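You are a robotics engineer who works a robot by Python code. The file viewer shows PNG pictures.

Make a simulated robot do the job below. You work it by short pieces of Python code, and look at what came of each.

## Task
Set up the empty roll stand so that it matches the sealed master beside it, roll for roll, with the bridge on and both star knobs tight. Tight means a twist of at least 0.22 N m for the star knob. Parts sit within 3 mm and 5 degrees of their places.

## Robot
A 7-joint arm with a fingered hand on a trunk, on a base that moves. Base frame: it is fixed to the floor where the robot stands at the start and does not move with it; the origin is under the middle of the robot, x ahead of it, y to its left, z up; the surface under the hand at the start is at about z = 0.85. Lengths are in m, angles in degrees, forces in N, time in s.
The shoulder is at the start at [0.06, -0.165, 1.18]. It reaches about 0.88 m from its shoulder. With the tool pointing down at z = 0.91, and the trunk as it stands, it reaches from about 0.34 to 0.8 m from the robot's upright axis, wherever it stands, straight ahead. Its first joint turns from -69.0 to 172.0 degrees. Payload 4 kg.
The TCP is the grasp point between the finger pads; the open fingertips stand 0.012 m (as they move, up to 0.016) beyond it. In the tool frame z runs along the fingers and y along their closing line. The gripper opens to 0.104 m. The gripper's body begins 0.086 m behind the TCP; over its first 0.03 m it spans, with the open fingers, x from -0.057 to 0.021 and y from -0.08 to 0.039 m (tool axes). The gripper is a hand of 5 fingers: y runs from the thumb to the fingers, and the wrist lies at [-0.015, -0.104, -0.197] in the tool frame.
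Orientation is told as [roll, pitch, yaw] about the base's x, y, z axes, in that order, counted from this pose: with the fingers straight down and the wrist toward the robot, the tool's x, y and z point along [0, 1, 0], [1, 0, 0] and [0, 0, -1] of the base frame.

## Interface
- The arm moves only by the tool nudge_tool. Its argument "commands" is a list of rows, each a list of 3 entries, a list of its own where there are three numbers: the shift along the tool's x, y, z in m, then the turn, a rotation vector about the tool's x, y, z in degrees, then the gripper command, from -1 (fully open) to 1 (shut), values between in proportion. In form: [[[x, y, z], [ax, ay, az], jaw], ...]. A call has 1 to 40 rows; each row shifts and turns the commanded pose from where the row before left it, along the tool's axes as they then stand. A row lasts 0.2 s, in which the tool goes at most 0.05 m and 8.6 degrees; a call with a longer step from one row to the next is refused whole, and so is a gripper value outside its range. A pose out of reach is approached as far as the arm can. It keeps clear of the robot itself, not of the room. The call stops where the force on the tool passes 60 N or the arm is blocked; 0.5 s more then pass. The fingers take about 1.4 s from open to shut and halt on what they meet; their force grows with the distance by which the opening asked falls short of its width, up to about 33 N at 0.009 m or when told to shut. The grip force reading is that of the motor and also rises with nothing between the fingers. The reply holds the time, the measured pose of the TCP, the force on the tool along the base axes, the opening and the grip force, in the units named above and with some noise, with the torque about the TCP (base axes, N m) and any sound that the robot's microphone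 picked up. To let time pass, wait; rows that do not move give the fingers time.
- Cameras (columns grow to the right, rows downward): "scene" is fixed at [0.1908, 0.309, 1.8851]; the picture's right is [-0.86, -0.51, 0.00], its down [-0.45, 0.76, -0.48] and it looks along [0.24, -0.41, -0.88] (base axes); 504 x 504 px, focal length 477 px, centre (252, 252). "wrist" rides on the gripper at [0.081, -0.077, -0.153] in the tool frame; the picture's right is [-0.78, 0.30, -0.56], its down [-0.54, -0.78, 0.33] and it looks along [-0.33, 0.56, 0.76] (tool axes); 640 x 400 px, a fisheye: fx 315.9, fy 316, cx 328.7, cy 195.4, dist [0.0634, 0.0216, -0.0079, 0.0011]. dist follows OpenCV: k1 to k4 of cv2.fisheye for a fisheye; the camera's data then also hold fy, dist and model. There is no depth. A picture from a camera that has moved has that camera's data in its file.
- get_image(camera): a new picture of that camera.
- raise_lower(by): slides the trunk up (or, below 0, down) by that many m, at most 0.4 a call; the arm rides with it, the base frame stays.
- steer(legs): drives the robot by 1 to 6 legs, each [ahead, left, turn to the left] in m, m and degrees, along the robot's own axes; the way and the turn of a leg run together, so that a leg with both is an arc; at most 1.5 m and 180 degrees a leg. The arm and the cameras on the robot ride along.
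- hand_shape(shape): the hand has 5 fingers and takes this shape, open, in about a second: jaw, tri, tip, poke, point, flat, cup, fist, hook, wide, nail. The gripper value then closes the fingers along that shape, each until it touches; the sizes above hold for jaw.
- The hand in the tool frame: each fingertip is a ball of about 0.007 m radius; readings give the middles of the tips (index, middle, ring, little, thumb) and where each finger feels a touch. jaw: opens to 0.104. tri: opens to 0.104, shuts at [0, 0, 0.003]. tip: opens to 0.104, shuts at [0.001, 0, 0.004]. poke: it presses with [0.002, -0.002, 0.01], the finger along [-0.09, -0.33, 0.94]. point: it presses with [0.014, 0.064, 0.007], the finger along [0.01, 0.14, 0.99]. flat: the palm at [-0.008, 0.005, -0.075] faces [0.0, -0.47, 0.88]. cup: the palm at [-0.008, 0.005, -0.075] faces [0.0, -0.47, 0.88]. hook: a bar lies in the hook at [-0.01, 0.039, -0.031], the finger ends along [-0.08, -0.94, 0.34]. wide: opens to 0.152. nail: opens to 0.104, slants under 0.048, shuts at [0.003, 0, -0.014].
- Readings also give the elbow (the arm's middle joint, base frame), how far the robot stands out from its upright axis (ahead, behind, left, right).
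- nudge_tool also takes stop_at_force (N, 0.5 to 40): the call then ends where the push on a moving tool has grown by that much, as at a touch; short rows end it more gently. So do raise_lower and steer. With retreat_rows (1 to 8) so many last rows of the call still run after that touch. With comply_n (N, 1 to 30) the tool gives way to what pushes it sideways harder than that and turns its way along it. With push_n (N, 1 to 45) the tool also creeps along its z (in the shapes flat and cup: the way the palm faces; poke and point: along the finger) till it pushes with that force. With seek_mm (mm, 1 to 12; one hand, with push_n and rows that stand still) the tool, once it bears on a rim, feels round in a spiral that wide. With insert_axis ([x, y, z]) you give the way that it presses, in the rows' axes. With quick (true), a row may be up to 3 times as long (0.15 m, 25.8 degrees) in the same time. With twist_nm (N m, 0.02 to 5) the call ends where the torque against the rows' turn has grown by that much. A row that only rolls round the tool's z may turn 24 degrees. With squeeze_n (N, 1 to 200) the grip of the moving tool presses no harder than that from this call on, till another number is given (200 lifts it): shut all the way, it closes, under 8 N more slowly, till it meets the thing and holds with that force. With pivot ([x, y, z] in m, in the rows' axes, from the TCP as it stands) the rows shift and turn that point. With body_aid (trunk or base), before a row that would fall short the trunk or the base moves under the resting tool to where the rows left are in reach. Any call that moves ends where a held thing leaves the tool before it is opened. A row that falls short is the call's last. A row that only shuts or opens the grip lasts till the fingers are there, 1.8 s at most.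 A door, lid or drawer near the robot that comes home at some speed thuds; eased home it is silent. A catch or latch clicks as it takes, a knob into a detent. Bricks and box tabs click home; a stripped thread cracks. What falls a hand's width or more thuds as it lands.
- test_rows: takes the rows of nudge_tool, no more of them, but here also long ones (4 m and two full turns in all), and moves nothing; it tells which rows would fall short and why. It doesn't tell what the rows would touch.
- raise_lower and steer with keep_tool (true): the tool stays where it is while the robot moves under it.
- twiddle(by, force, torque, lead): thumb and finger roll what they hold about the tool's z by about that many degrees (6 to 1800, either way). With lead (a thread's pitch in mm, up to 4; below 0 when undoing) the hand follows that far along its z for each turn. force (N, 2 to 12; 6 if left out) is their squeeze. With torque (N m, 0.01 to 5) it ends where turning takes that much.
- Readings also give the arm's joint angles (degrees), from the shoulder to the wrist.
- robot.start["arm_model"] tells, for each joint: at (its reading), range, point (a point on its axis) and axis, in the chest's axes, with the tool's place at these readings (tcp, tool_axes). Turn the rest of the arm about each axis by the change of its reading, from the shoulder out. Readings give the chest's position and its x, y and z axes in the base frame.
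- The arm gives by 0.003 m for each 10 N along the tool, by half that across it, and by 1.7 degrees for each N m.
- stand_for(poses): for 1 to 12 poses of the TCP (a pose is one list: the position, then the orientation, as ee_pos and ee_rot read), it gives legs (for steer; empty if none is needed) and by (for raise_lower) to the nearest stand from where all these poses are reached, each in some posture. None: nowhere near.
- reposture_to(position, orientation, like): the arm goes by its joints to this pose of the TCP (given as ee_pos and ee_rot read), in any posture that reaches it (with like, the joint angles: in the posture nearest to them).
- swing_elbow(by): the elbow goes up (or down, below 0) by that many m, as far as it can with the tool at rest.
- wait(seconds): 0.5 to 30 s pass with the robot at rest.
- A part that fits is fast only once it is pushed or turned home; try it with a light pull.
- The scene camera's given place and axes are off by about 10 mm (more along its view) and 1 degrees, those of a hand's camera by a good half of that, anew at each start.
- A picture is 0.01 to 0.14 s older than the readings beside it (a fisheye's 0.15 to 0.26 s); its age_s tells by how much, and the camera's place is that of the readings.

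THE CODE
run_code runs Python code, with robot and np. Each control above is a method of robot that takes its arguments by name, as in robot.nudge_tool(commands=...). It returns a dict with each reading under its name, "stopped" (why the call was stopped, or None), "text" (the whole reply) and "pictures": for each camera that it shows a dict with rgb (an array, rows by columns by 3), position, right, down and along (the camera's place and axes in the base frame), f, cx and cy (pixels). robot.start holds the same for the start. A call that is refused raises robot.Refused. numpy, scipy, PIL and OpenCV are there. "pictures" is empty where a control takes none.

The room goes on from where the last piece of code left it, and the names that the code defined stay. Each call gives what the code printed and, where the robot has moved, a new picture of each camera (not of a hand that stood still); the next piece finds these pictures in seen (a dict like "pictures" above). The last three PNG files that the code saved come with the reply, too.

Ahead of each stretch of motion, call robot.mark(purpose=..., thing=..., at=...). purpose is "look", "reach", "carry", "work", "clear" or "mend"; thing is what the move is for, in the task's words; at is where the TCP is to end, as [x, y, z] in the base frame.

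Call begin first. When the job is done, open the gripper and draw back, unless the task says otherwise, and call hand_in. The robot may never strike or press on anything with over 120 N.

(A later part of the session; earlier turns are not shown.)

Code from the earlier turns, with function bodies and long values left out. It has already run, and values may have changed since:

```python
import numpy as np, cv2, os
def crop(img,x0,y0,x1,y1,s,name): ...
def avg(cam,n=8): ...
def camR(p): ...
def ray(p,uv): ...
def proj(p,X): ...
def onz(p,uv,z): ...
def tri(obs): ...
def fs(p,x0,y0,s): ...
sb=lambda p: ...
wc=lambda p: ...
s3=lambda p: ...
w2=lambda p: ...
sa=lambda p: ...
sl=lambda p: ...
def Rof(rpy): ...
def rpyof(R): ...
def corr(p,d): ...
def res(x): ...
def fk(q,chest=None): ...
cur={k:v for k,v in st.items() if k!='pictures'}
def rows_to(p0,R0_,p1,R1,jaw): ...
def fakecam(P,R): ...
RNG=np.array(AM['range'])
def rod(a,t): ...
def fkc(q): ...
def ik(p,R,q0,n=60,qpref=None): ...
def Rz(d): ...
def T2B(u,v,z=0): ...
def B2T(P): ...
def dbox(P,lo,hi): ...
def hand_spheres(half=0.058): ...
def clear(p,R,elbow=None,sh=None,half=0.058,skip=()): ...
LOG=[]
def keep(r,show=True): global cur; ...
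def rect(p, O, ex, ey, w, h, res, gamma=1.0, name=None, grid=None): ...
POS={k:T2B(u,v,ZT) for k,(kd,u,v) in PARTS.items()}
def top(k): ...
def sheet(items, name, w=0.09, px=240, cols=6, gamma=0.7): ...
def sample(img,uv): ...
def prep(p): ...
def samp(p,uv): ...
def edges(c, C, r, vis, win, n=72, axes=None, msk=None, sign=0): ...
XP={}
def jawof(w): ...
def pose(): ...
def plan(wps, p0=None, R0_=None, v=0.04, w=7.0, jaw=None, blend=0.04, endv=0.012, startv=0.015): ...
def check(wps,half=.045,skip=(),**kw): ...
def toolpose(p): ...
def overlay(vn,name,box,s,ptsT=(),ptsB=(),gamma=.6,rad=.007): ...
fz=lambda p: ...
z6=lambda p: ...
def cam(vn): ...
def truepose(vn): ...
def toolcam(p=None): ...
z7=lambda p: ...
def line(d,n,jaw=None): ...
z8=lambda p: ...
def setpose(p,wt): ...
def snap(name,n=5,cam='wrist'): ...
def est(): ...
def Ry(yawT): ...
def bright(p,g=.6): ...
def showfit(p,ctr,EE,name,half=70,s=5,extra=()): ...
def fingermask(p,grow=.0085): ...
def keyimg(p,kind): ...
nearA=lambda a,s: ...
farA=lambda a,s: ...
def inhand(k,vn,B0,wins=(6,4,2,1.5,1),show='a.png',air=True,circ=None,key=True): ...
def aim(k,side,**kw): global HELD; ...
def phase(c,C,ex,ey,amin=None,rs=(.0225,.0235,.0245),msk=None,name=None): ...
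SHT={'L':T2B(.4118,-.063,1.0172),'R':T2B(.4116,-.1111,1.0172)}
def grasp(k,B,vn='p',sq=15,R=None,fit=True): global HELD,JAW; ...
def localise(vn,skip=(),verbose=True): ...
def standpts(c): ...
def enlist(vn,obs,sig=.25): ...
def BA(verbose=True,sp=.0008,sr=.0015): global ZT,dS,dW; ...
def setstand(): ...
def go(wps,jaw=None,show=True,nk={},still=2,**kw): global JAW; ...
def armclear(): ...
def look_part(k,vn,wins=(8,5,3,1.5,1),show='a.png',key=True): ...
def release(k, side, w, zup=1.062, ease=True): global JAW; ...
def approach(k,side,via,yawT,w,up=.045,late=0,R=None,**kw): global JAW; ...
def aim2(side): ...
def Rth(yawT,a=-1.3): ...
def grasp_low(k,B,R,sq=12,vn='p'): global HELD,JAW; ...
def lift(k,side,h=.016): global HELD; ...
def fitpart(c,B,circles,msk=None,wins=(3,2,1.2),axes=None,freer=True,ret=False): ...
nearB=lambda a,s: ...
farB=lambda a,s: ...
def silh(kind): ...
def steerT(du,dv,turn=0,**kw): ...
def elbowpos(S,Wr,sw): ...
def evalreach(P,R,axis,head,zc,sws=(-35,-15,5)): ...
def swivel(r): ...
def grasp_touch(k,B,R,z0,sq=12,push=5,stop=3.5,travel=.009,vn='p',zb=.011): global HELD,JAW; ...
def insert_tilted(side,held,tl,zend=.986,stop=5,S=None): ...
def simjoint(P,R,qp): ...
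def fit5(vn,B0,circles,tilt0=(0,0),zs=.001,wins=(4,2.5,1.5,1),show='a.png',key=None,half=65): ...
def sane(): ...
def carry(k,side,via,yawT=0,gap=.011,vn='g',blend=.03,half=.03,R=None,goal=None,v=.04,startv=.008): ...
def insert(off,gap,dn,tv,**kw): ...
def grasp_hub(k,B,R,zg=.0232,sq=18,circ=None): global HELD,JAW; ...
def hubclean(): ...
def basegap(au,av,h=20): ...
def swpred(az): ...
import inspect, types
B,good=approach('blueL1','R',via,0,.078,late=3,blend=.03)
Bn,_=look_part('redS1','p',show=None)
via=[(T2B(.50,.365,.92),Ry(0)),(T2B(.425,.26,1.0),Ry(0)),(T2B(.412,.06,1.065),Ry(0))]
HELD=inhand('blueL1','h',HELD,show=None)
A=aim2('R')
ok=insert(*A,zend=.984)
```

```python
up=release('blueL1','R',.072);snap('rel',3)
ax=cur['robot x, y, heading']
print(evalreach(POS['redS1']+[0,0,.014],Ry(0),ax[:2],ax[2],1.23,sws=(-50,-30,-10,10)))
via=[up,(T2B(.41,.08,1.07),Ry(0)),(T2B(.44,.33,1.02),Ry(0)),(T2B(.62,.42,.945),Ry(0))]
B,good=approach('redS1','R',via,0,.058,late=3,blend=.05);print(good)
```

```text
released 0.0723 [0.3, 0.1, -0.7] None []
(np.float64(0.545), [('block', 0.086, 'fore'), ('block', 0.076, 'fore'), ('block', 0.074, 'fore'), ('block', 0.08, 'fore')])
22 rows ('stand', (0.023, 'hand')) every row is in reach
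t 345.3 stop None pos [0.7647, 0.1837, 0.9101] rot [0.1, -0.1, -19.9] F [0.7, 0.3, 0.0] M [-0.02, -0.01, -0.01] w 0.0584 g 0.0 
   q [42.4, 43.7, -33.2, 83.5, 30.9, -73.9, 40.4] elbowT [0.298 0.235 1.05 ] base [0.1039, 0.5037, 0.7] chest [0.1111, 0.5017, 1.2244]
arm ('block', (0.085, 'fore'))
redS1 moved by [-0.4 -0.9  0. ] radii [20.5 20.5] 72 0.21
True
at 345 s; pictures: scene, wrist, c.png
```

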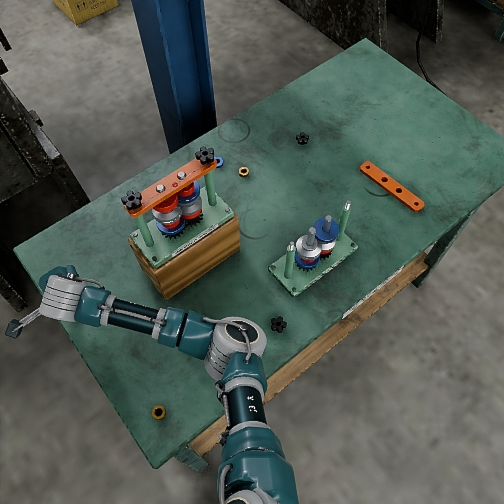

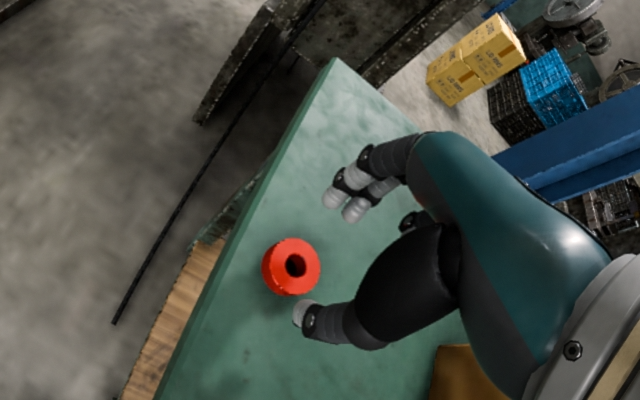

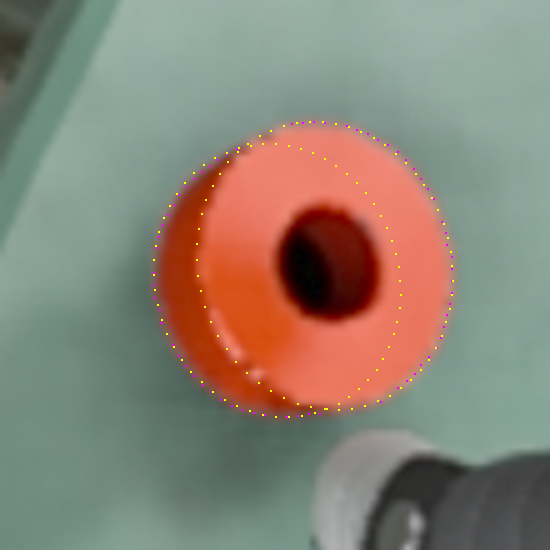

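```python
ok=grasp('redS1',B,sq=14);print(ok,HELD)
if ok:
    ok=lift('redS1','R');print(ok)
    HELD=inhand('redS1','g',HELD,air=False)
```

```text
t 348.5 stop None pos [0.764, 0.1807, 0.8622] rot [0.1, -0.1, -19.9] F [0.4, -0.2, 0.9] M [0.01, 0.01, 0.03] w 0.0324 g 14.1 
   q [39.0, 42.2, -33.8, 79.7, 28.6, -67.9, 40.7] elbowT [0.284 0.235 1.033] base [0.1039, 0.5037, 0.7] chest [0.1112, 0.5017, 1.2244]
[[0.0089, 0.0212, 0.0039], [-0.0089, 0.019, 0.0031], [-0.0241, -0.0071, -0.0626], [-0.0362, -0.0071, -0.0679], [0.0001, -0.0261, 0.003]] [[0.0094, 0.018, 0.004], [-0.0069, 0.0153, 0.003], None, None, [-0.0002, -0.0209, 0.0029]]
True [ 0.     -0.002   0.0132]
t 349.5 stop None pos [0.7651, 0.1813, 0.8796] rot [0.1, -0.1, -20.0] F [0.1, -0.7, -0.7] M [0.02, 0.02, -0.01] w 0.032 g 14.1 
   q [40.0, 42.7, -33.3, 81.1, 29.4, -70.0, 40.4] elbowT [0.289 0.235 1.038] base [0.1039, 0.5037, 0.7] chest [0.1112, 0.5017, 1.2244]
[[0.0089, 0.0212, 0.0039], [-0.0089, 0.019, 0.0031], [-0.0248, -0.0037, -0.0663], [-0.0368, -0.0062, -0.0696], [0.0001, -0.0261, 0.003]] [[0.0094, 0.0172, 0.0038], [-0.0077, 0.0147, 0.003], None, None, [-0.0002, -0.0202, 0.0023]]
True
redS1 in hand [ 2.8 -2.6 13.2] radii [20.4 20.4] [20, 28] 0.33
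at 350 s; pictures: scene, wrist, a.png
```

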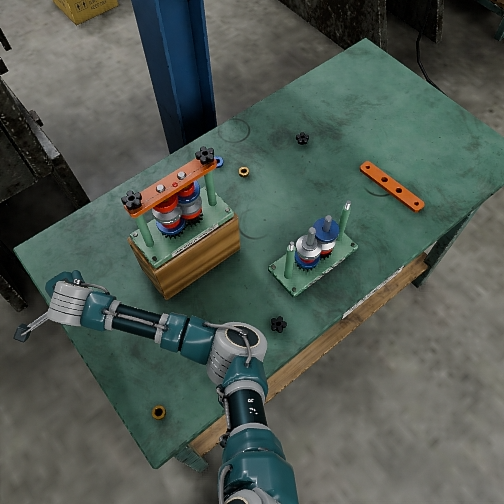

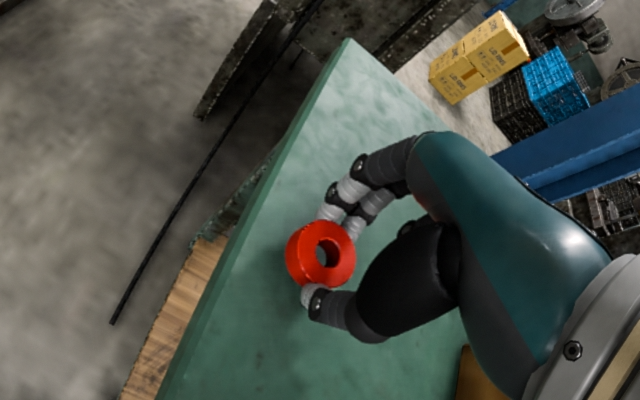

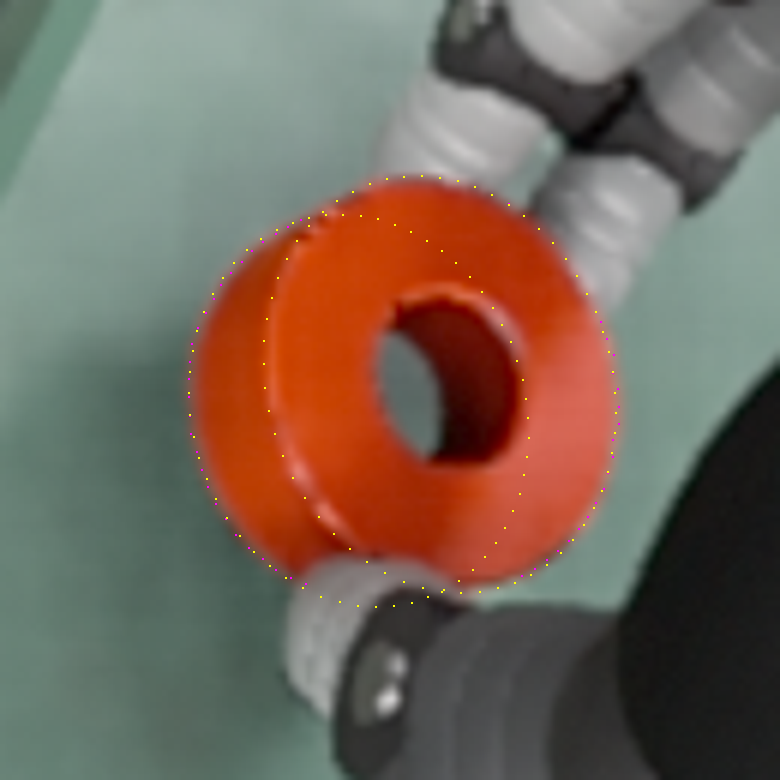

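```python
via=[(T2B(.62,.42,.93),Ry(0)),(T2B(.435,.32,1.01),Ry(0)),(T2B(.412,.06,1.068),Ry(0))]
ok=carry('redS1','R',via,0,blend=.05,half=.03)
if ok: A=aim('redS1','R')
```

```text
22 rows ('stand', (0.01, 'hand')) every row is in reach
t 355.2 stop None pos [0.3494, -0.2466, 1.0436] rot [-0.1, 0.1, -19.9] F [0.2, -0.2, -1.1] M [-0.01, 0.04, 0.02] w 0.0319 g 14.1 
   q [64.6, 117.9, -81.4, 69.4, 127.4, -49.4, -37.6] elbowT [0.032 0.046 1.287] base [0.1039, 0.5037, 0.7] chest [0.1076, 0.4993, 1.2259]
[[0.0089, 0.0212, 0.0039], [-0.0089, 0.019, 0.0031], [-0.0248, -0.0037, -0.0663], [-0.0368, -0.0062, -0.0696], [0.0001, -0.0261, 0.003]] [[0.0091, 0.0173, 0.0041], [-0.0074, 0.0151, 0.0031], None, None, [-0.0002, -0.0203, 0.0024]]
localise {'m_e_postLtop': [0.1, 0.1], 'm_e_scrFL': [-0.1, -0.1], 'e_scrFR': [0.2, 0.1], 'shL': [-0.2, -0.0]} shift [-1.3 -1.6  0.4]
redS1 in hand [ 2.5 -1.9 13.2] radii [20.2 20.2  8.5  8.5] [20, 24, 18, 18] 0.21
gap 11.6 offset [ 0.4  1.7 -0. ] tilt [ -0.12   0.15 -19.91]
at 355 s; pictures: scene, wrist, a.png
```

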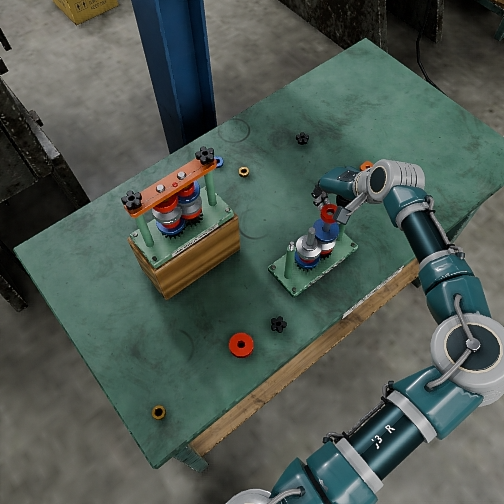

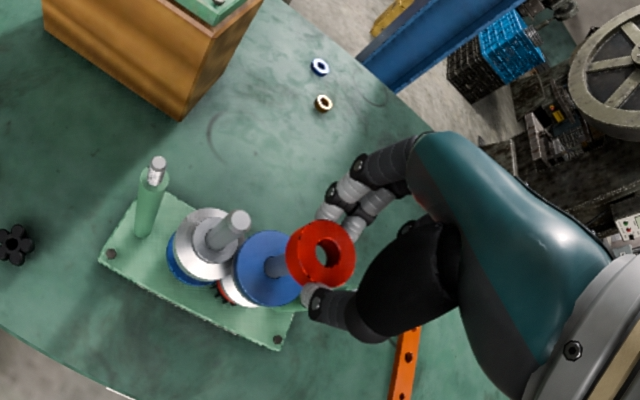

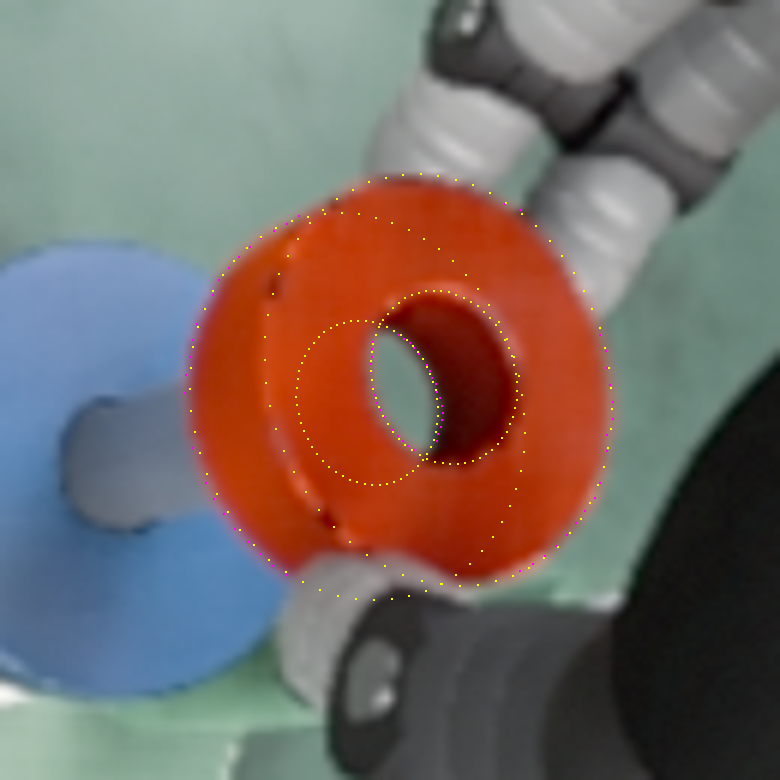

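```python
ok=insert(*A,zend=.9845);print(ok)
ax=cur['robot x, y, heading']
for yw in(0,15,30): print(yw,evalreach(POS['brass1']+[0,0,.014],Ry(yw),ax[:2],ax[2],1.23,sws=(-50,-30,-10,10)))
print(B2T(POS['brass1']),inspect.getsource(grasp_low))
```

```text
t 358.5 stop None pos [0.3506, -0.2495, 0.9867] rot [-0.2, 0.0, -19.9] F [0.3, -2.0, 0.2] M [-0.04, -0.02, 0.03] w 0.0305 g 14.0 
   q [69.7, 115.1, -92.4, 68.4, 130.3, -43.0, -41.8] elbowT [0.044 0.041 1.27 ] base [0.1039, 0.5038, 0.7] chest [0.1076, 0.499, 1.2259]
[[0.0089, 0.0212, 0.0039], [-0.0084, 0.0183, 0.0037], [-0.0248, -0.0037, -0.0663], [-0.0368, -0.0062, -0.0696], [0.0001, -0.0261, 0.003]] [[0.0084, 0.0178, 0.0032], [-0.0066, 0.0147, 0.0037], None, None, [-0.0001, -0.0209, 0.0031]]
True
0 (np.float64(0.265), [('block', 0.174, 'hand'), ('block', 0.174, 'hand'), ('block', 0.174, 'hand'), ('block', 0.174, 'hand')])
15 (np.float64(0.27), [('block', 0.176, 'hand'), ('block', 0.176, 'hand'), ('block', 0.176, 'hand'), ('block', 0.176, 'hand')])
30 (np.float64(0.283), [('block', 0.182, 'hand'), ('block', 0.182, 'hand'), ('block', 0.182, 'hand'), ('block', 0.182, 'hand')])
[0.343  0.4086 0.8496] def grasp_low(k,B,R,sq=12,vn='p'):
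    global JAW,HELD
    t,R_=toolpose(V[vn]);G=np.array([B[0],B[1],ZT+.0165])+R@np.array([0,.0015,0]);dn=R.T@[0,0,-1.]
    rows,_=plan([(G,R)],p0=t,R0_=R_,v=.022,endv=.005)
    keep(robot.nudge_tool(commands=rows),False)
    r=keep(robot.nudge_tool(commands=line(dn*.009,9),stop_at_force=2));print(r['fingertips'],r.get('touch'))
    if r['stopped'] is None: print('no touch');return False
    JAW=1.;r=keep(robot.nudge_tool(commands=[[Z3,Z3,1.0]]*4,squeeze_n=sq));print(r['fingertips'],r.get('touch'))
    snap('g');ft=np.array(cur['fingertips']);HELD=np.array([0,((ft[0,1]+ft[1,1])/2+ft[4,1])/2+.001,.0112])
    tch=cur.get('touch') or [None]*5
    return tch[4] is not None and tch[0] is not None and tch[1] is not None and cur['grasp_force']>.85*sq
at 359 s; pictures: scene, wrist
```

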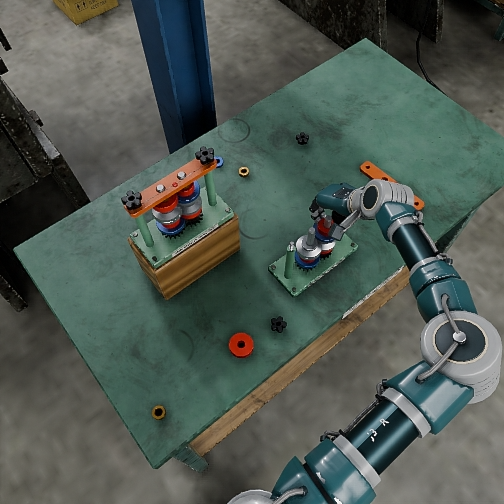

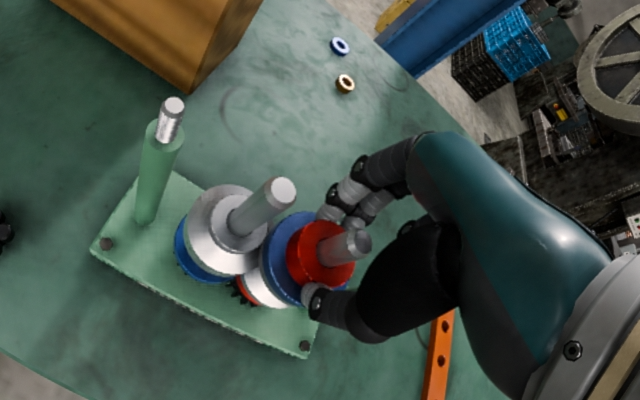

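```python
up=release('redS1','R',.056)
r=keep(robot.raise_lower(by=.085))
via=[(T2B(.41,.08,1.07),Ry(8)),(T2B(.36,.36,.945),Ry(30))]
wps=via+[(POS['brass1']+[0,0,.0137+.04],Ry(30))]
rows,poses=plan(wps,blend=.05);ax=cur['robot x, y, heading']
print([evalreach(P_,R_,ax[:2],ax[2],cur['chest position'][2])[0] for P_,R_ in poses])
print(robot.test_rows(commands=rows+line([0,0,.04],2))['text'][:400])
```

```text
released 0.0554 [0.2, 0.5, 0.6] None []
t 361.8 stop None pos [0.3518, -0.2489, 1.0697] rot [-0.1, 0.0, -19.9] F [-1.1, 0.2, 0.1] M [-0.04, -0.02, 0.03] w 0.0554 g 0.1 
   q [68.1, 114.9, -92.1, 68.4, 131.9, -42.3, -42.5] elbowT [0.048 0.042 1.36 ] base [0.1039, 0.5037, 0.7] chest [0.1082, 0.4989, 1.311]
[np.float64(0.566), np.float64(0.544), np.float64(0.513), np.float64(0.484), np.float64(0.455), np.float64(0.428), np.float64(0.404), np.float64(0.382), np.float64(0.362), np.float64(0.345), np.float64(0.33), np.float64(0.319), np.float64(0.311), np.float64(0.307), np.float64(0.306), np.float64(0.308), np.float64(0.31)]
every row is in reach
fingertips at the last pose, as now bent (base frame): [[0.494, 0.282, 0.858], [0.499, 0.265, 0.858], [0.46, 0.241, 0.918], [0.461, 0.229, 0.924], [0.427, 0.261, 0.859]]
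at 362 s; pictures: scene, wrist
```

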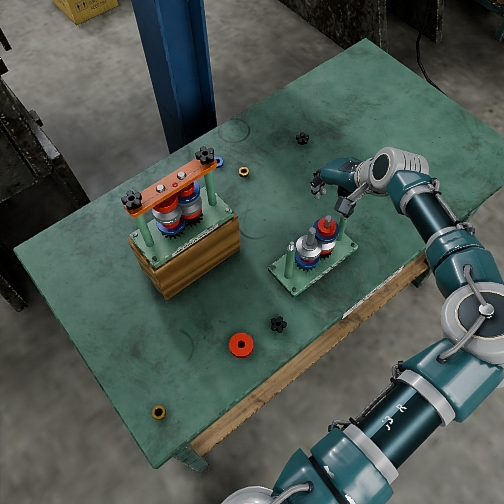

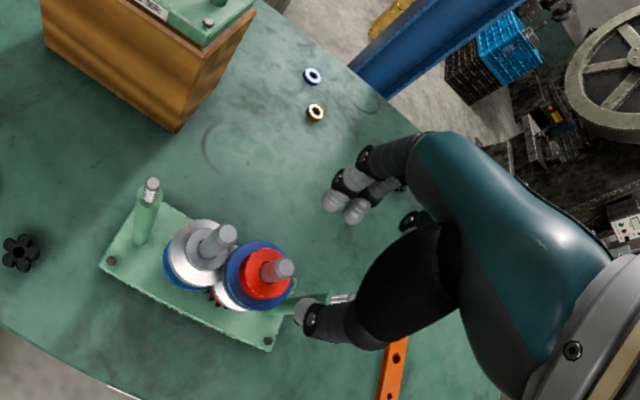

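```python
B,good=approach('brass1','R',via,30,.046,up=.04,blend=.05);print(good)
```

```text
17 rows ('stand', (0.028, 'hand')) every row is in reach
t 366.4 stop None pos [0.4631, 0.2683, 0.9021] rot [0.2, 0.2, 9.5] F [0.4, -0.3, -0.3] M [0.01, 0.02, 0.0] w 0.0462 g 0.2 
   q [51.9, 83.3, -100.1, 132.7, 7.2, -44.2, 79.5] elbowT [0.203 0.08  1.27 ] base [0.1039, 0.5037, 0.7] chest [0.1092, 0.5009, 1.3095]
arm ('block', (0.183, 'hand'))
brass1 moved by [ 0.6 -1.6  0. ] radii [14.1 14.1] 72 0.16
True
at 366 s; pictures: scene, wrist, c.png
```

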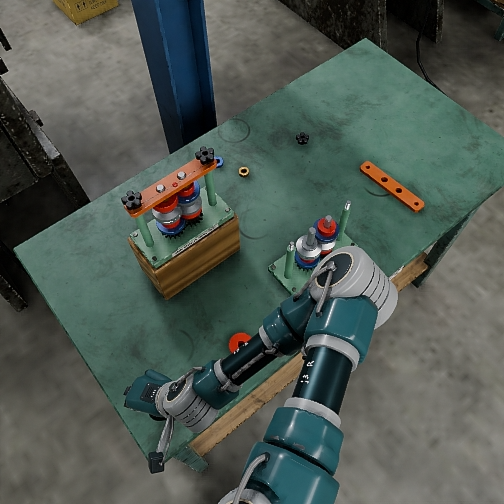

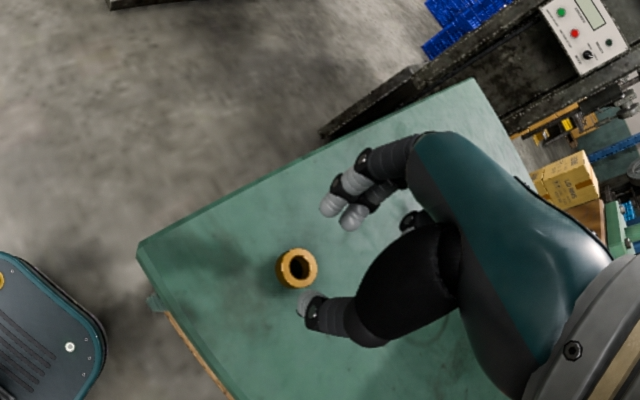

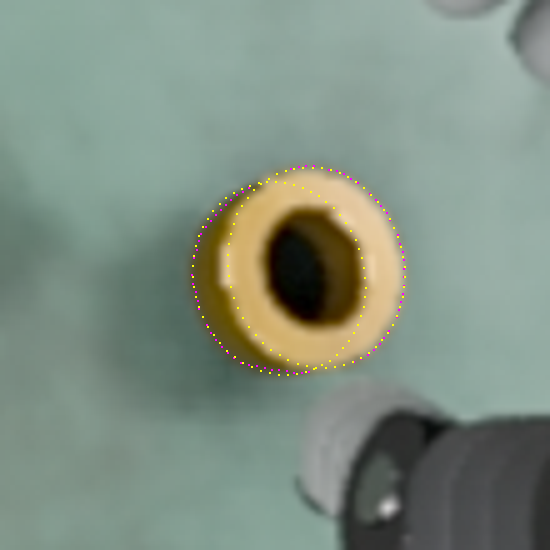

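```python
ok=grasp('brass1',B,sq=12,R=Ry(30));print(ok,HELD)
if ok:
    ok=lift('brass1','R');print(ok)
    HELD=inhand('brass1','g',HELD,air=False)
```

```text
t 369.6 stop None pos [0.4625, 0.2611, 0.8621] rot [-0.1, -0.1, 10.0] F [-0.2, 0.0, 0.5] M [0.04, -0.01, 0.0] w 0.0176 g 10.1 
   q [47.4, 79.8, -101.0, 126.9, -0.6, -41.8, 84.8] elbowT [0.215 0.091 1.254] base [0.1039, 0.5037, 0.7] chest [0.1093, 0.5008, 1.3095]
[[0.0091, 0.0143, 0.0039], [-0.0085, 0.0125, 0.0038], [-0.0253, -0.0069, -0.0614], [-0.0361, -0.0092, -0.0669], [-0.0003, -0.0215, 0.0027]] [[0.0079, 0.011, 0.0047], [-0.0043, 0.0082, 0.0042], None, None, [0.0003, -0.0148, 0.0024]]
True [ 0.     -0.003   0.0131]
t 370.6 stop None pos [0.4633, 0.2623, 0.8797] rot [-0.1, -0.1, 10.0] F [-0.6, -0.2, -0.1] M [0.0, 0.01, 0.02] w 0.0176 g 12.0 
   q [48.7, 81.5, -100.1, 129.3, 2.7, -42.5, 82.1] elbowT [0.212 0.087 1.261] base [0.1039, 0.5037, 0.7] chest [0.1092, 0.5008, 1.3095]
[[0.0101, 0.0149, 0.0038], [-0.0094, 0.012, 0.0025], [-0.0252, -0.0058, -0.0656], [-0.0372, -0.0048, -0.0711], [0.001, -0.0199, 0.003]] [[0.0083, 0.0109, 0.0043], [-0.0069, 0.0079, 0.0029], None, None, [0.0025, -0.0153, 0.0027]]
True
brass1 in hand [ 2.9 -2.2 13.1] radii [14. 14.] [18, 25] 0.31
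at 371 s; pictures: scene, wrist, a.png
```

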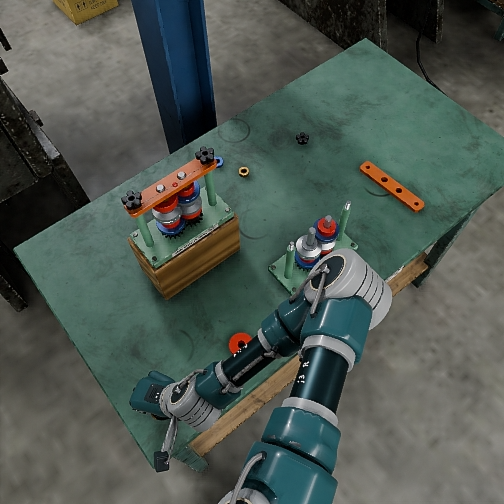

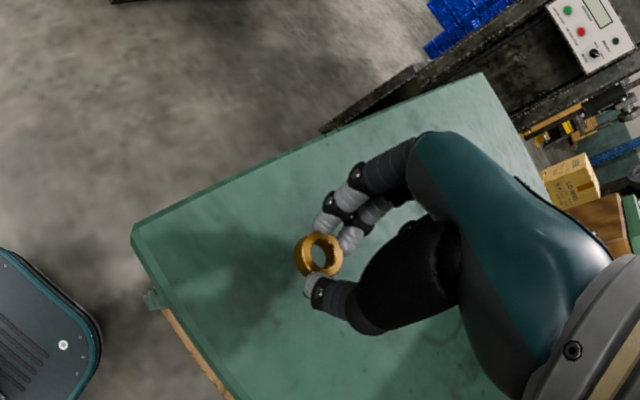

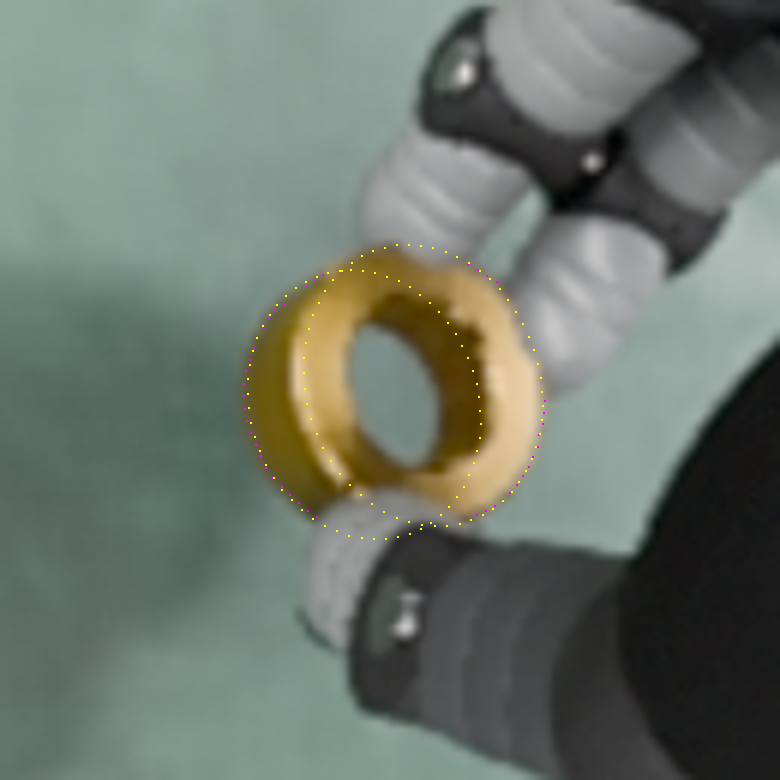

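```python
via=[(T2B(.355,.385,.92),Ry(30)),(T2B(.41,.08,1.068),Ry(8))]
ok=carry('brass1','R',via,0,blend=.05,half=.025)
if ok: A=aim('brass1','R')
```

```text
19 rows ('stand', (0.006, 'hand')) every row is in reach
t 375.7 stop None pos [0.3518, -0.2447, 1.0438] rot [-0.3, 0.0, -19.5] F [0.2, 0.8, -0.3] M [-0.02, 0.03, 0.03] w 0.0179 g 12.0 
   q [-18.5, 118.0, -74.0, 68.5, 58.0, 43.9, 76.2] elbowT [0.2   0.109 1.444] base [0.1039, 0.5037, 0.7] chest [0.1076, 0.5002, 1.3091]
[[0.0079, 0.0163, 0.004], [-0.0074, 0.0124, 0.0049], [-0.0252, -0.0058, -0.0656], [-0.0372, -0.0048, -0.0711], [0.001, -0.0199, 0.003]] [[0.0074, 0.0125, 0.0049], [-0.0051, 0.009, 0.004], None, None, [0.0022, -0.0149, 0.0028]]
localise {'m_e_postLtop': [0.3, -0.0], 'm_e_scrFL': [-0.1, -0.0], 'e_scrFR': [-0.0, -0.0], 'shL': [-0.1, 0.1]} shift [-1.  -1.6 -2.4]
brass1 in hand [ 3.7 -2.5 13.1] radii [13.6 13.6  8.5  8.5] [16, 22, 22, 22] 0.12
gap 9.2 offset [-3.  -0.2  0. ] tilt [ -0.22   0.   -19.49]
at 376 s; pictures: scene, wrist, a.png
```

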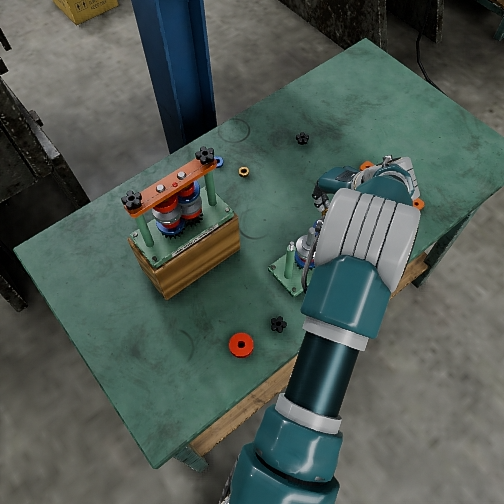

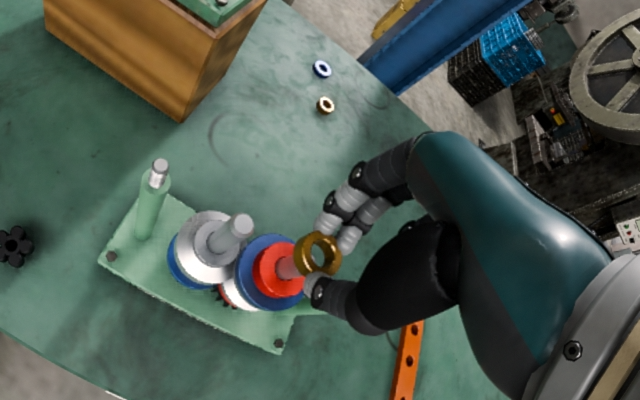

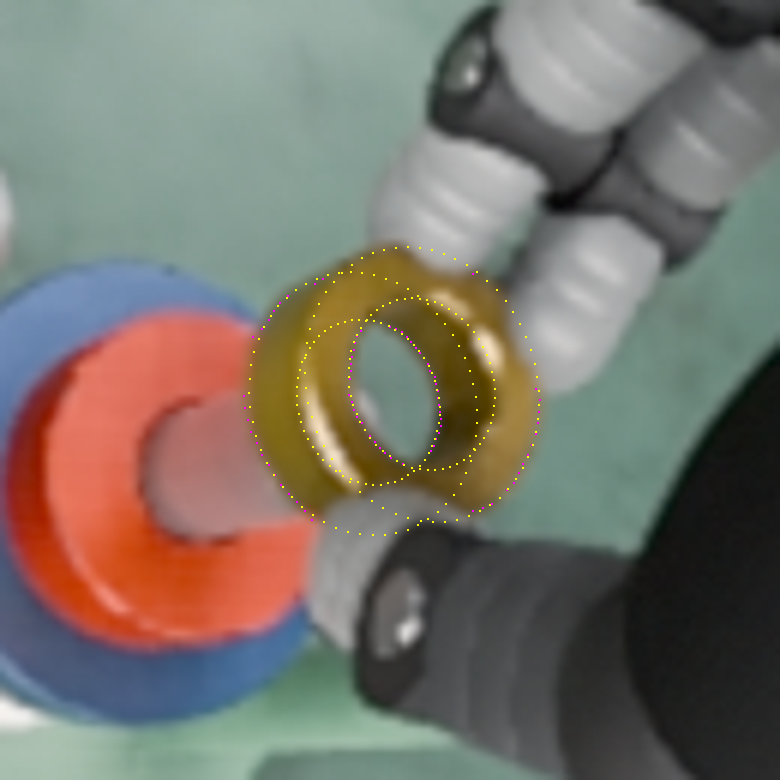

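```python
ok=insert(*A,zend=1.0005);print(ok)
```

```text
t 378.3 stop None pos [0.3505, -0.2493, 1.004] rot [-0.4, 0.0, -19.6] F [0.1, -1.9, 0.2] M [-0.03, 0.0, 0.03] w 0.018 g 11.9 
   q [-19.2, 112.5, -71.0, 65.4, 56.8, 41.3, 74.7] elbowT [0.196 0.093 1.415] base [0.1039, 0.5037, 0.6] chest [0.1084, 0.4977, 1.31]
[[0.0079, 0.0163, 0.004], [-0.0074, 0.0124, 0.0049], [-0.0252, -0.0058, -0.0656], [-0.0372, -0.0048, -0.0711], [0.001, -0.0199, 0.003]] [[0.0069, 0.0129, 0.0049], [-0.0054, 0.0085, 0.0052], None, None, [0.0012, -0.0153, 0.0031]]
True
at 378 s; pictures: scene, wrist
```

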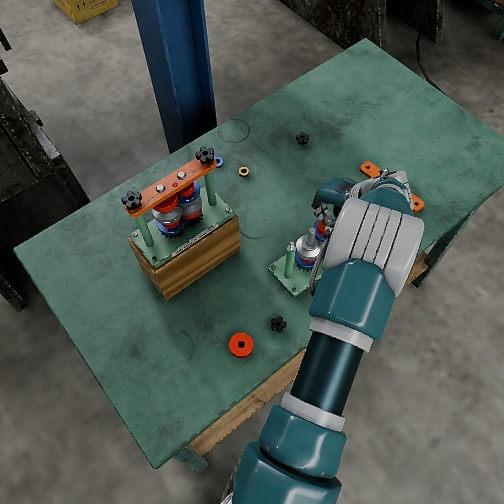

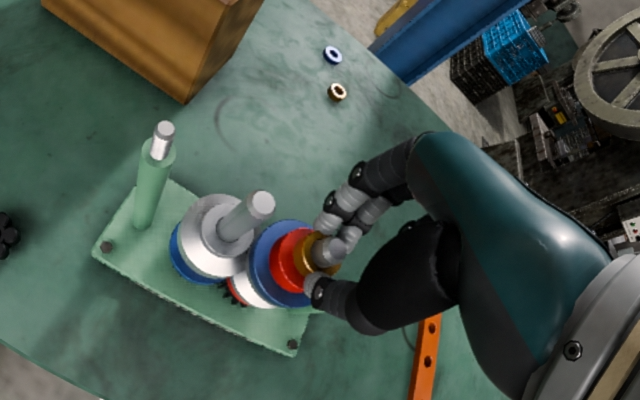

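```python
up=release('brass1','R',.04,zup=1.07)
r=go([up],v=.03);snap('Rdone');localise('Rdone')
print(RNG)
def tryik(P,R,axisT,zc,qp,head=.7,half=.03):
    ch=T2B(axisT[0],axisT[1],zc)+[.004,-.003,0];H=Rz(head)
    q,e,a,Pj=ik(H.T@(P-ch),H.T@R,qp,qpref=np.array(qp,float));Pj=Pj@H.T+ch
    mg=np.minimum(q-RNG[:,0],RNG[:,1]-q).min();L=np.linalg.norm(P+R@[-.015,-.104,-.197]-(ch+H@[.057,-.162,0]))
    return q.round().astype(int).tolist(),'err',round(e*1e3,1),'mg',round(mg),'L',round(L,3),'el',B2T(Pj[3]).round(2).tolist(),clear(P,R,Pj[3],Pj[1],half=half,skip=('plate',))
for axT in[(.04,-.05),(.04,-.12),(.04,-.2)]:
    for yw in(0,20,35):
        print(axT,yw,*tryik(POS['blueS1']+[0,0,.012],Ry(yw),axT,1.29,[45,42,-34,60,30,-68,35]))
```

```text
released 0.0384 [0.2, -0.1, 0.1] None []
t 381.6 stop None pos [0.3489, -0.2497, 1.0693] rot [-0.3, -0.2, -20.1] F [-0.6, 0.9, -0.1] M [0.02, 0.0, 0.02] w 0.0384 g 0.1 
   q [-19.1, 120.7, -75.8, 68.2, 58.4, 46.6, 78.5] elbowT [0.202 0.116 1.457] base [0.1039, 0.5037, 0.7] chest [0.108, 0.5002, 1.3101]
localise {'m_e_postLtop': [0.3, -0.0], 'm_e_scrFL': [-0.1, 0.1], 'e_scrFR': [0.1, -0.0], 'shL': [-0.3, -0.0]} shift [ 0.2 -0.1 -0.8]
[[ -66.  170.]
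 [ -23.  147.]
 [-147.  147.]
 [   2.  144.]
 [-164.  164.]
 [-115.  115.]
 [-172.  172.]]
(0.04, -0.05) 0 [44, 30, -38, 59, 23, -57, 39] err 0.0 mg 53 L 0.595 el [0.42, -0.25, 1.09] ('stand', (0.021, 'fore'))
(0.04, -0.05) 20 [44, 33, -37, 56, 41, -50, 10] err 0.0 mg 54 L 0.601 el [0.42, -0.27, 1.09] ('stand', (0.037, 'fore'))
(0.04, -0.05) 35 [45, 31, -32, 50, 54, -50, -17] err 0.0 mg 48 L 0.615 el [0.42, -0.26, 1.1] ('stand', (0.038, 'fore'))
(0.04, -0.12) 0 [48, 22, -41, 53, 18, -58, 43] err 0.0 mg 45 L 0.609 el [0.43, -0.27, 1.09] ('stand', (0.038, 'fore'))
(0.04, -0.12) 20 [48, 25, -40, 52, 35, -50, 16] err 0.0 mg 48 L 0.611 el [0.43, -0.29, 1.09] ('block', (0.048, 'cam'))
(0.04, -0.12) 35 [49, 24, -36, 47, 49, -49, -11] err 0.0 mg 45 L 0.622 el [0.43, -0.29, 1.1] ('stand', (0.06, 'fore'))
(0.04, -0.2) 0 [55, 11, -44, 40, 14, -56, 47] err 0.0 mg 34 L 0.634 el [0.44, -0.28, 1.11] ('block', (0.047, 'cam'))
(0.04, -0.2) 20 [54, 14, -42, 41, 29, -49, 20] err 0.0 mg 37 L 0.632 el [0.44, -0.3, 1.11] ('block', (0.048, 'cam'))
(0.04, -0.2) 35 [55, 14, -38, 37, 43, -46, -7] err 0.0 mg 35 L 0.639 el [0.44, -0.3, 1.11] ('block', (0.067, 'cam'))
at 382 s; pictures: scene, wrist
```

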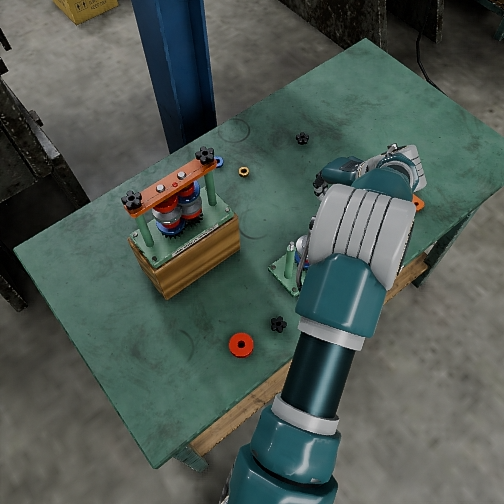

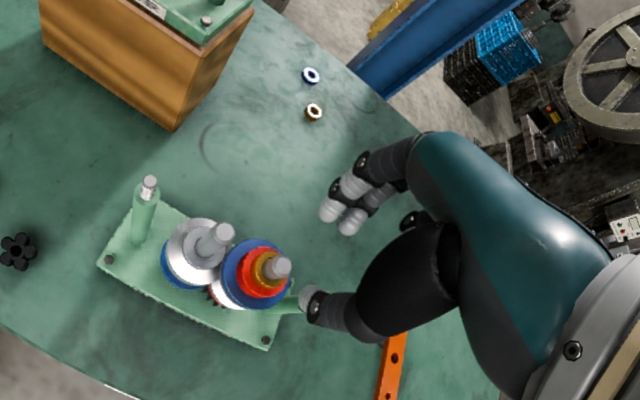

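```python
BRC=(XP['br0']+XP['br3'])/2;print(B2T(BRC),[B2T(XP['br%d'%i]).round(4) for i in range(4)])
MID=(SHT['L']+SHT['R'])/2
tasks={'Lsh':(SHT['L']+[0,0,.03],[0]),'Lsh_hi':(SHT['L']+[0,0,.05],[0]),'redL1':(POS['redL1']+[0,0,.013],[20,45]),'brass2':(POS['brass2']+[0,0,.013],[10,30]),'brG':(BRC*[1,1,0]+[0,0,.862],[94,-86]),'brP':(MID+[0,0,.03],[0]),
 'k1':(POS['knob1']+[0,0,.02],[0,40]),'k2':(POS['knob2']+[0,0,.02],[0]),'sL':(XP['m_e_postLtop']+[0,0,.02],[0]),'sR':(XP['studR']+[0,0,.02],[0])}
for axT in[(-.045,-.13),(-.045,-.05),(-.12,-.05),(-.12,-.13)]:
    print('==',axT)
    for k,(P_,ys) in tasks.items():
        for yw in ys:
            S=T2B(*axT,1.31)+Rz(.7)@[.057,-.162,0];Wr=P_+Ry(yw)@[-.015,-.104,-.197];az=np.degrees(np.arctan2(*(Wr-S)[[1,0]]))
            print('  ',k,yw,'az',round(az),evalreach(P_,Ry(yw),T2B(*axT),.7,1.31,sws=(swpred(az),)))
print([(l['joint angles'],swivel(l),B2T(l['ee_pos']).round(2).tolist(),round(l['ee_rot'][2]+20),B2T(l['robot x, y, heading'][:2]+[0])[:2].round(2).tolist()) for l in LOG[:40:3]])
```

```text
[ 0.4411 -0.3915  0.8642] [array([ 0.5224, -0.3853,  0.8642]), array([ 0.4647, -0.3894,  0.8642]), array([ 0.4174, -0.3933,  0.8642]), array([ 0.3599, -0.3977,  0.8642])]
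== (-0.045, -0.13)
   Lsh 0 az 17 (np.float64(0.31), [('stand', 0.023, 'hand')])
   Lsh_hi 0 az 17 (np.float64(0.307), [('stand', 0.034, 'hand')])
   redL1 20 az 44 (np.float64(0.507), [('stacks', 0.085, 'fore')])
   redL1 45 az 39 (np.float64(0.492), [('stacks', 0.066, 'fore')])
   brass2 10 az -9 (np.float64(0.624), [('stand', 0.037, 'fore')])
   brass2 30 az -12 (np.float64(0.635), [('stand', 0.055, 'fore')])
   brG 94 az -50 (np.float64(0.525), [('stand', 0.147, 'hand')])
   brG -86 az -24 (np.float64(0.434), [('stand', 0.057, 'wrist')])
   brP 0 az 14 (np.float64(0.297), [('stand', 0.023, 'hand')])
   k1 0 az 44 (np.float64(0.447), [('stand', 0.036, 'hand')])
   k1 40 az 34 (np.float64(0.416), [('stand', 0.056, 'hand')])
   k2 0 az -27 (np.float64(0.597), [('stand', 0.148, 'fore')])
   sL 0 az 25 (np.float64(0.349), [('stand', 0.022, 'hand')])
   sR 0 az -2 (np.float64(0.263), [('stand', 0.022, 'hand')])
== (-0.045, -0.05)
   Lsh 0 az 3 (np.float64(0.271), [('stand', 0.023, 'hand')])
   Lsh_hi 0 az 3 (np.float64(0.267), [('stand', 0.034, 'hand')])
   redL1 20 az 39 (np.float64(0.447), [('stacks', 0.087, 'fore')])
   redL1 45 az 32 (np.float64(0.437), [('stacks', 0.071, 'fore')])
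   brass2 10 az -17 (np.float64(0.615), [('stand', 0.027, 'fore')])
   brass2 30 az -20 (np.float64(0.63), [('stand', 0.043, 'fore')])
   brG 94 az -58 (np.float64(0.565), [('stand', 0.147, 'hand')])
   brG -86 az -37 (np.float64(0.447), [('stand', 0.057, 'wrist')])
   brP 0 az -2 (np.float64(0.262), [('stand', 0.023, 'hand')])
   k1 0 az 38 (np.float64(0.39), [('stand', 0.036, 'hand')])
   k1 40 az 24 (np.float64(0.369), [('stand', 0.056, 'hand')])
   k2 0 az -35 (np.float64(0.611), [('stand', 0.129, 'fore')])
   sL 0 az 14 (np.float64(0.299), [('stand', 0.022, 'hand')])
   sR 0 az -20 (np.float64(0.251), [('stand', 0.022, 'hand')])
== (-0.12, -0.05)
   Lsh 0 az -2 (np.float64(0.339), [('stand', 0.023, 'hand')])
   Lsh_hi 0 az -2 (np.float64(0.336), [('stand', 0.034, 'hand')])
   redL1 20 az 30 (np.float64(0.483), [('stacks', 0.117, 'fore')])
   redL1 45 az 24 (np.float64(0.479), [('stand', 0.09, 'fore')])
   brass2 10 az -17 (np.float64(0.684), None)
   brass2 30 az -20 (np.float64(0.699), None)
   brG 94 az -53 (np.float64(0.62), [('stand', 0.147, 'hand')])
   brG -86 az -34 (np.float64(0.508), [('stand', 0.057, 'wrist')])
   brP 0 az -6 (np.float64(0.333), [('stand', 0.023, 'hand')])
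   k1 0 az 27 (np.float64(0.427), [('stand', 0.036, 'hand')])
   k1 40 az 15 (np.float64(0.414), [('stand', 0.056, 'hand')])
   k2 0 az -33 (np.float64(0.679), None)
   sL 0 az 7 (np.float64(0.362), [('stand', 0.022, 'hand')])
   sR 0 az -20 (np.float64(0.324), [('stand', 0.022, 'hand')])
== (-0.12, -0.13)
   Lsh 0 az 10 (np.float64(0.372), [('stand', 0.023, 'hand')])
   Lsh_hi 0 az 10 (np.float64(0.369), [('stand', 0.034, 'hand')])
   redL1 20 az 36 (np.float64(0.539), [('stacks', 0.115, 'fore')])
   redL1 45 az 31 (np.float64(0.53), [('stand', 0.088, 'fore')])
   brass2 10 az -10 (np.float64(0.692), None)
   brass2 30 az -13 (np.float64(0.704), None)
   brG 94 az -46 (np.float64(0.584), [('stand', 0.147, 'hand')])
   brG -86 az -24 (np.float64(0.497), [('stand', 0.057, 'wrist')])
   brP 0 az 7 (np.float64(0.36), [('stand', 0.023, 'hand')])
   k1 0 az 35 (np.float64(0.48), [('stand', 0.036, 'hand')])
   k1 40 az 25 (np.float64(0.457), [('stand', 0.056, 'hand')])
   k2 0 az -26 (np.float64(0.666), None)
   sL 0 az 17 (np.float64(0.404), [('stand', 0.022, 'hand')])
   sR 0 az -6 (np.float64(0.333), [('stand', 0.022, 'hand')])
[([95.8, 43.5, -47.5, 108.3, -106.5, 114.7, -127.3], (np.float64(0.42), -1, 37, -30), [0.52, 0.02, 1.39], 20, [0.0, 0.0]), ([15.7, 75.6, -46.0, 130.0, -15.7, -68.4, 96.4], (np.float64(0.32), -21, -32, 2), [0.44, 0.11, 1.06], 0, [-0.14, 0.24]), ([24.5, 50.5, -47.1, 96.1, 14.6, -75.3, 87.0], (np.float64(0.48), -14, -35, -18), [0.46, 0.11, 0.86], -25, [-0.14, 0.24]), ([24.0, 104.4, -52.4, 114.9, 52.7, -33.9, 62.5], (np.float64(0.39), -48, -14, 28), [0.42, -0.06, 1.04], 0, [-0.14, 0.24]), ([22.8, 97.1, -57.6, 110.5, 39.8, -32.2, 70.0], (np.float64(0.41), -48, -22, 28), [0.42, -0.06, 0.97], 0, [-0.14, 0.24]), ([15.1, 106.3, -45.3, 113.8, 53.3, -31.8, 64.9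], (np.float64(0.4), -48, -13, 31), [0.42, -0.07, 1.04], -1, [-0.14, 0.24]), ([15.9, 110.1, -44.4, 116.0, 57.4, -31.7, 63.5], (np.float64(0.39), -48, -10, 33), [0.45, -0.32, 1.06], 0, [-0.1, -0.02]), ([23.1, 73.3, -34.6, 129.7, 39.8, -72.0, 61.0], (np.float64(0.32), -19, -16, -9), [0.42, -0.11, 1.04], 11, [-0.1, -0.02]), ([26.0, 62.2, -38.3, 80.8, 46.2, -44.8, 33.8], (np.float64(0.53), -34, -25, -10), [0.58, -0.24, 0.91], 5, [-0.1, -0.02]), ([21.0, 68.5, -41.4, 126.8, 28.1, -73.1, 70.3], (np.float64(0.34), -16, -26, -9), [0.41, -0.11, 0.99], 5, [-0.1, -0.02]), ([39.9, 42.2, -41.8, 55.9, 71.6, -43.5, -25.9], (np.float64(0.61), -24, -26, -27), [0.62, -0.12, 0.86], 40, [-0.1, -0.02]), ([26.6, 59.1, -45.2, 125.3, 24.7, -80.4, 69.4], (np.float64(0.34), -8, -26, -18), [0.41, -0.06, 0.99], 5, [-0.1, -0.02]), ([34.2, 67.6, -34.3, 65.5, 65.9, -47.3, 10.6], (np.float64(0.58), -44, -15, -13), [0.63, -0.37, 0.98], 1, [-0.1, -0.02]), ([32.1, 54.5, -35.8, 49.8, 61.0, -33.9, 7.4], (np.float64(0.62), -42, -26, -16), [0.64, -0.35, 0.86], 0, [-0.1, -0.02])]
at 382 s; pictures: none, as the robot has not moved
```

```python
robot.mark(purpose='reach',thing='small blue roll for the left shaft',at=[float(a) for a in POS['blueS1']+[0,0,.012]])
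a=B2T(cur['robot x, y, heading'][:2]+[0]);r=steerT(.04-a[0],-.14-a[1]);print(r['stopped'],armclear())
for Pt,yw,qp in[(T2B(.76,-.13,1.0),28,[40,40,-40,62,45,-55,10]),(T2B(.72,-.17,1.05),25,[35,45,-40,75,40,-60,20])]:
    simjoint(Pt,Ry(yw),qp)
```

```text
t 386.9 stop None pos [0.2347, -0.8978, 1.0695] rot [-0.3, -0.1, -20.1] F [-0.3, 0.5, -0.4] M [0.03, -0.02, -0.01] w 0.0384 g 0.0 
   q [-18.9, 120.8, -75.9, 68.4, 58.4, 46.6, 78.4] elbowT [ 0.315 -0.532  1.453] base [-0.0099, -0.1428, 0.8] chest [-0.0058, -0.1494, 1.3105]
TCP [ 0.5276 -0.7634  1.0695] axis [ 0.0395 -0.1376  0.    ]
None ('stand', (0.32, 'upper'))
[ 48.  39. -39.  78.  46. -66.  15.] 0.0 dev 0.215 min (('mbridge', (0.11, 'cam')), [0.76, -0.13, 1.0]) [[0.52, -0.76, 1.08], [0.55, -0.72, 0.94], [0.61, -0.61, 0.85], [0.69, -0.46, 0.83], [0.74, -0.29, 0.88], [0.76, -0.13, 1.0]] elbow [ 0.43 -0.39  1.14]
[ 45.  48. -35.  93.  48. -73.  22.] 0.0 dev 0.207 min (('mbridge', (0.142, 'cam')), [0.72, -0.17, 1.05]) [[0.52, -0.76, 1.08], [0.55, -0.71, 0.95], [0.61, -0.6, 0.87], [0.67, -0.45, 0.86], [0.71, -0.29, 0.93], [0.72, -0.17, 1.05]] elbow [ 0.41 -0.44  1.16]
at 387 s; pictures: scene, wrist
```

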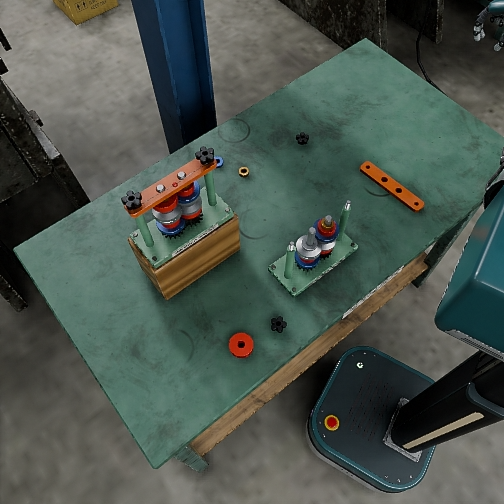

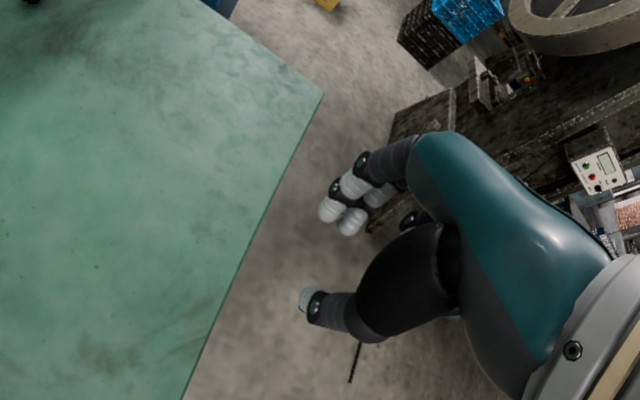

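```python
via=[(T2B(.74,-.19,1.0),Ry(25))]
wps=via+[(POS['blueS1']+[0,0,.013+.04],Ry(30))]
rows,poses=plan(wps,blend=.06)
print(len(rows),robot.test_rows(commands=rows+line([0,0,.04],2))['text'][:700])
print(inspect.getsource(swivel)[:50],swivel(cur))
```

```text
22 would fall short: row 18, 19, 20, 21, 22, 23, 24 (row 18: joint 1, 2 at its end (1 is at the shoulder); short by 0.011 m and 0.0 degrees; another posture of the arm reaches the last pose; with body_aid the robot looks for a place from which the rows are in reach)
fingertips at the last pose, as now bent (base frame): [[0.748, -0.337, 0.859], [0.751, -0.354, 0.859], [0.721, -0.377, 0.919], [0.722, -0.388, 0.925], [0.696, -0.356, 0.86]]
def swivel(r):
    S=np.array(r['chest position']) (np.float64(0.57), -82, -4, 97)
at 387 s; pictures: scene, wrist
```

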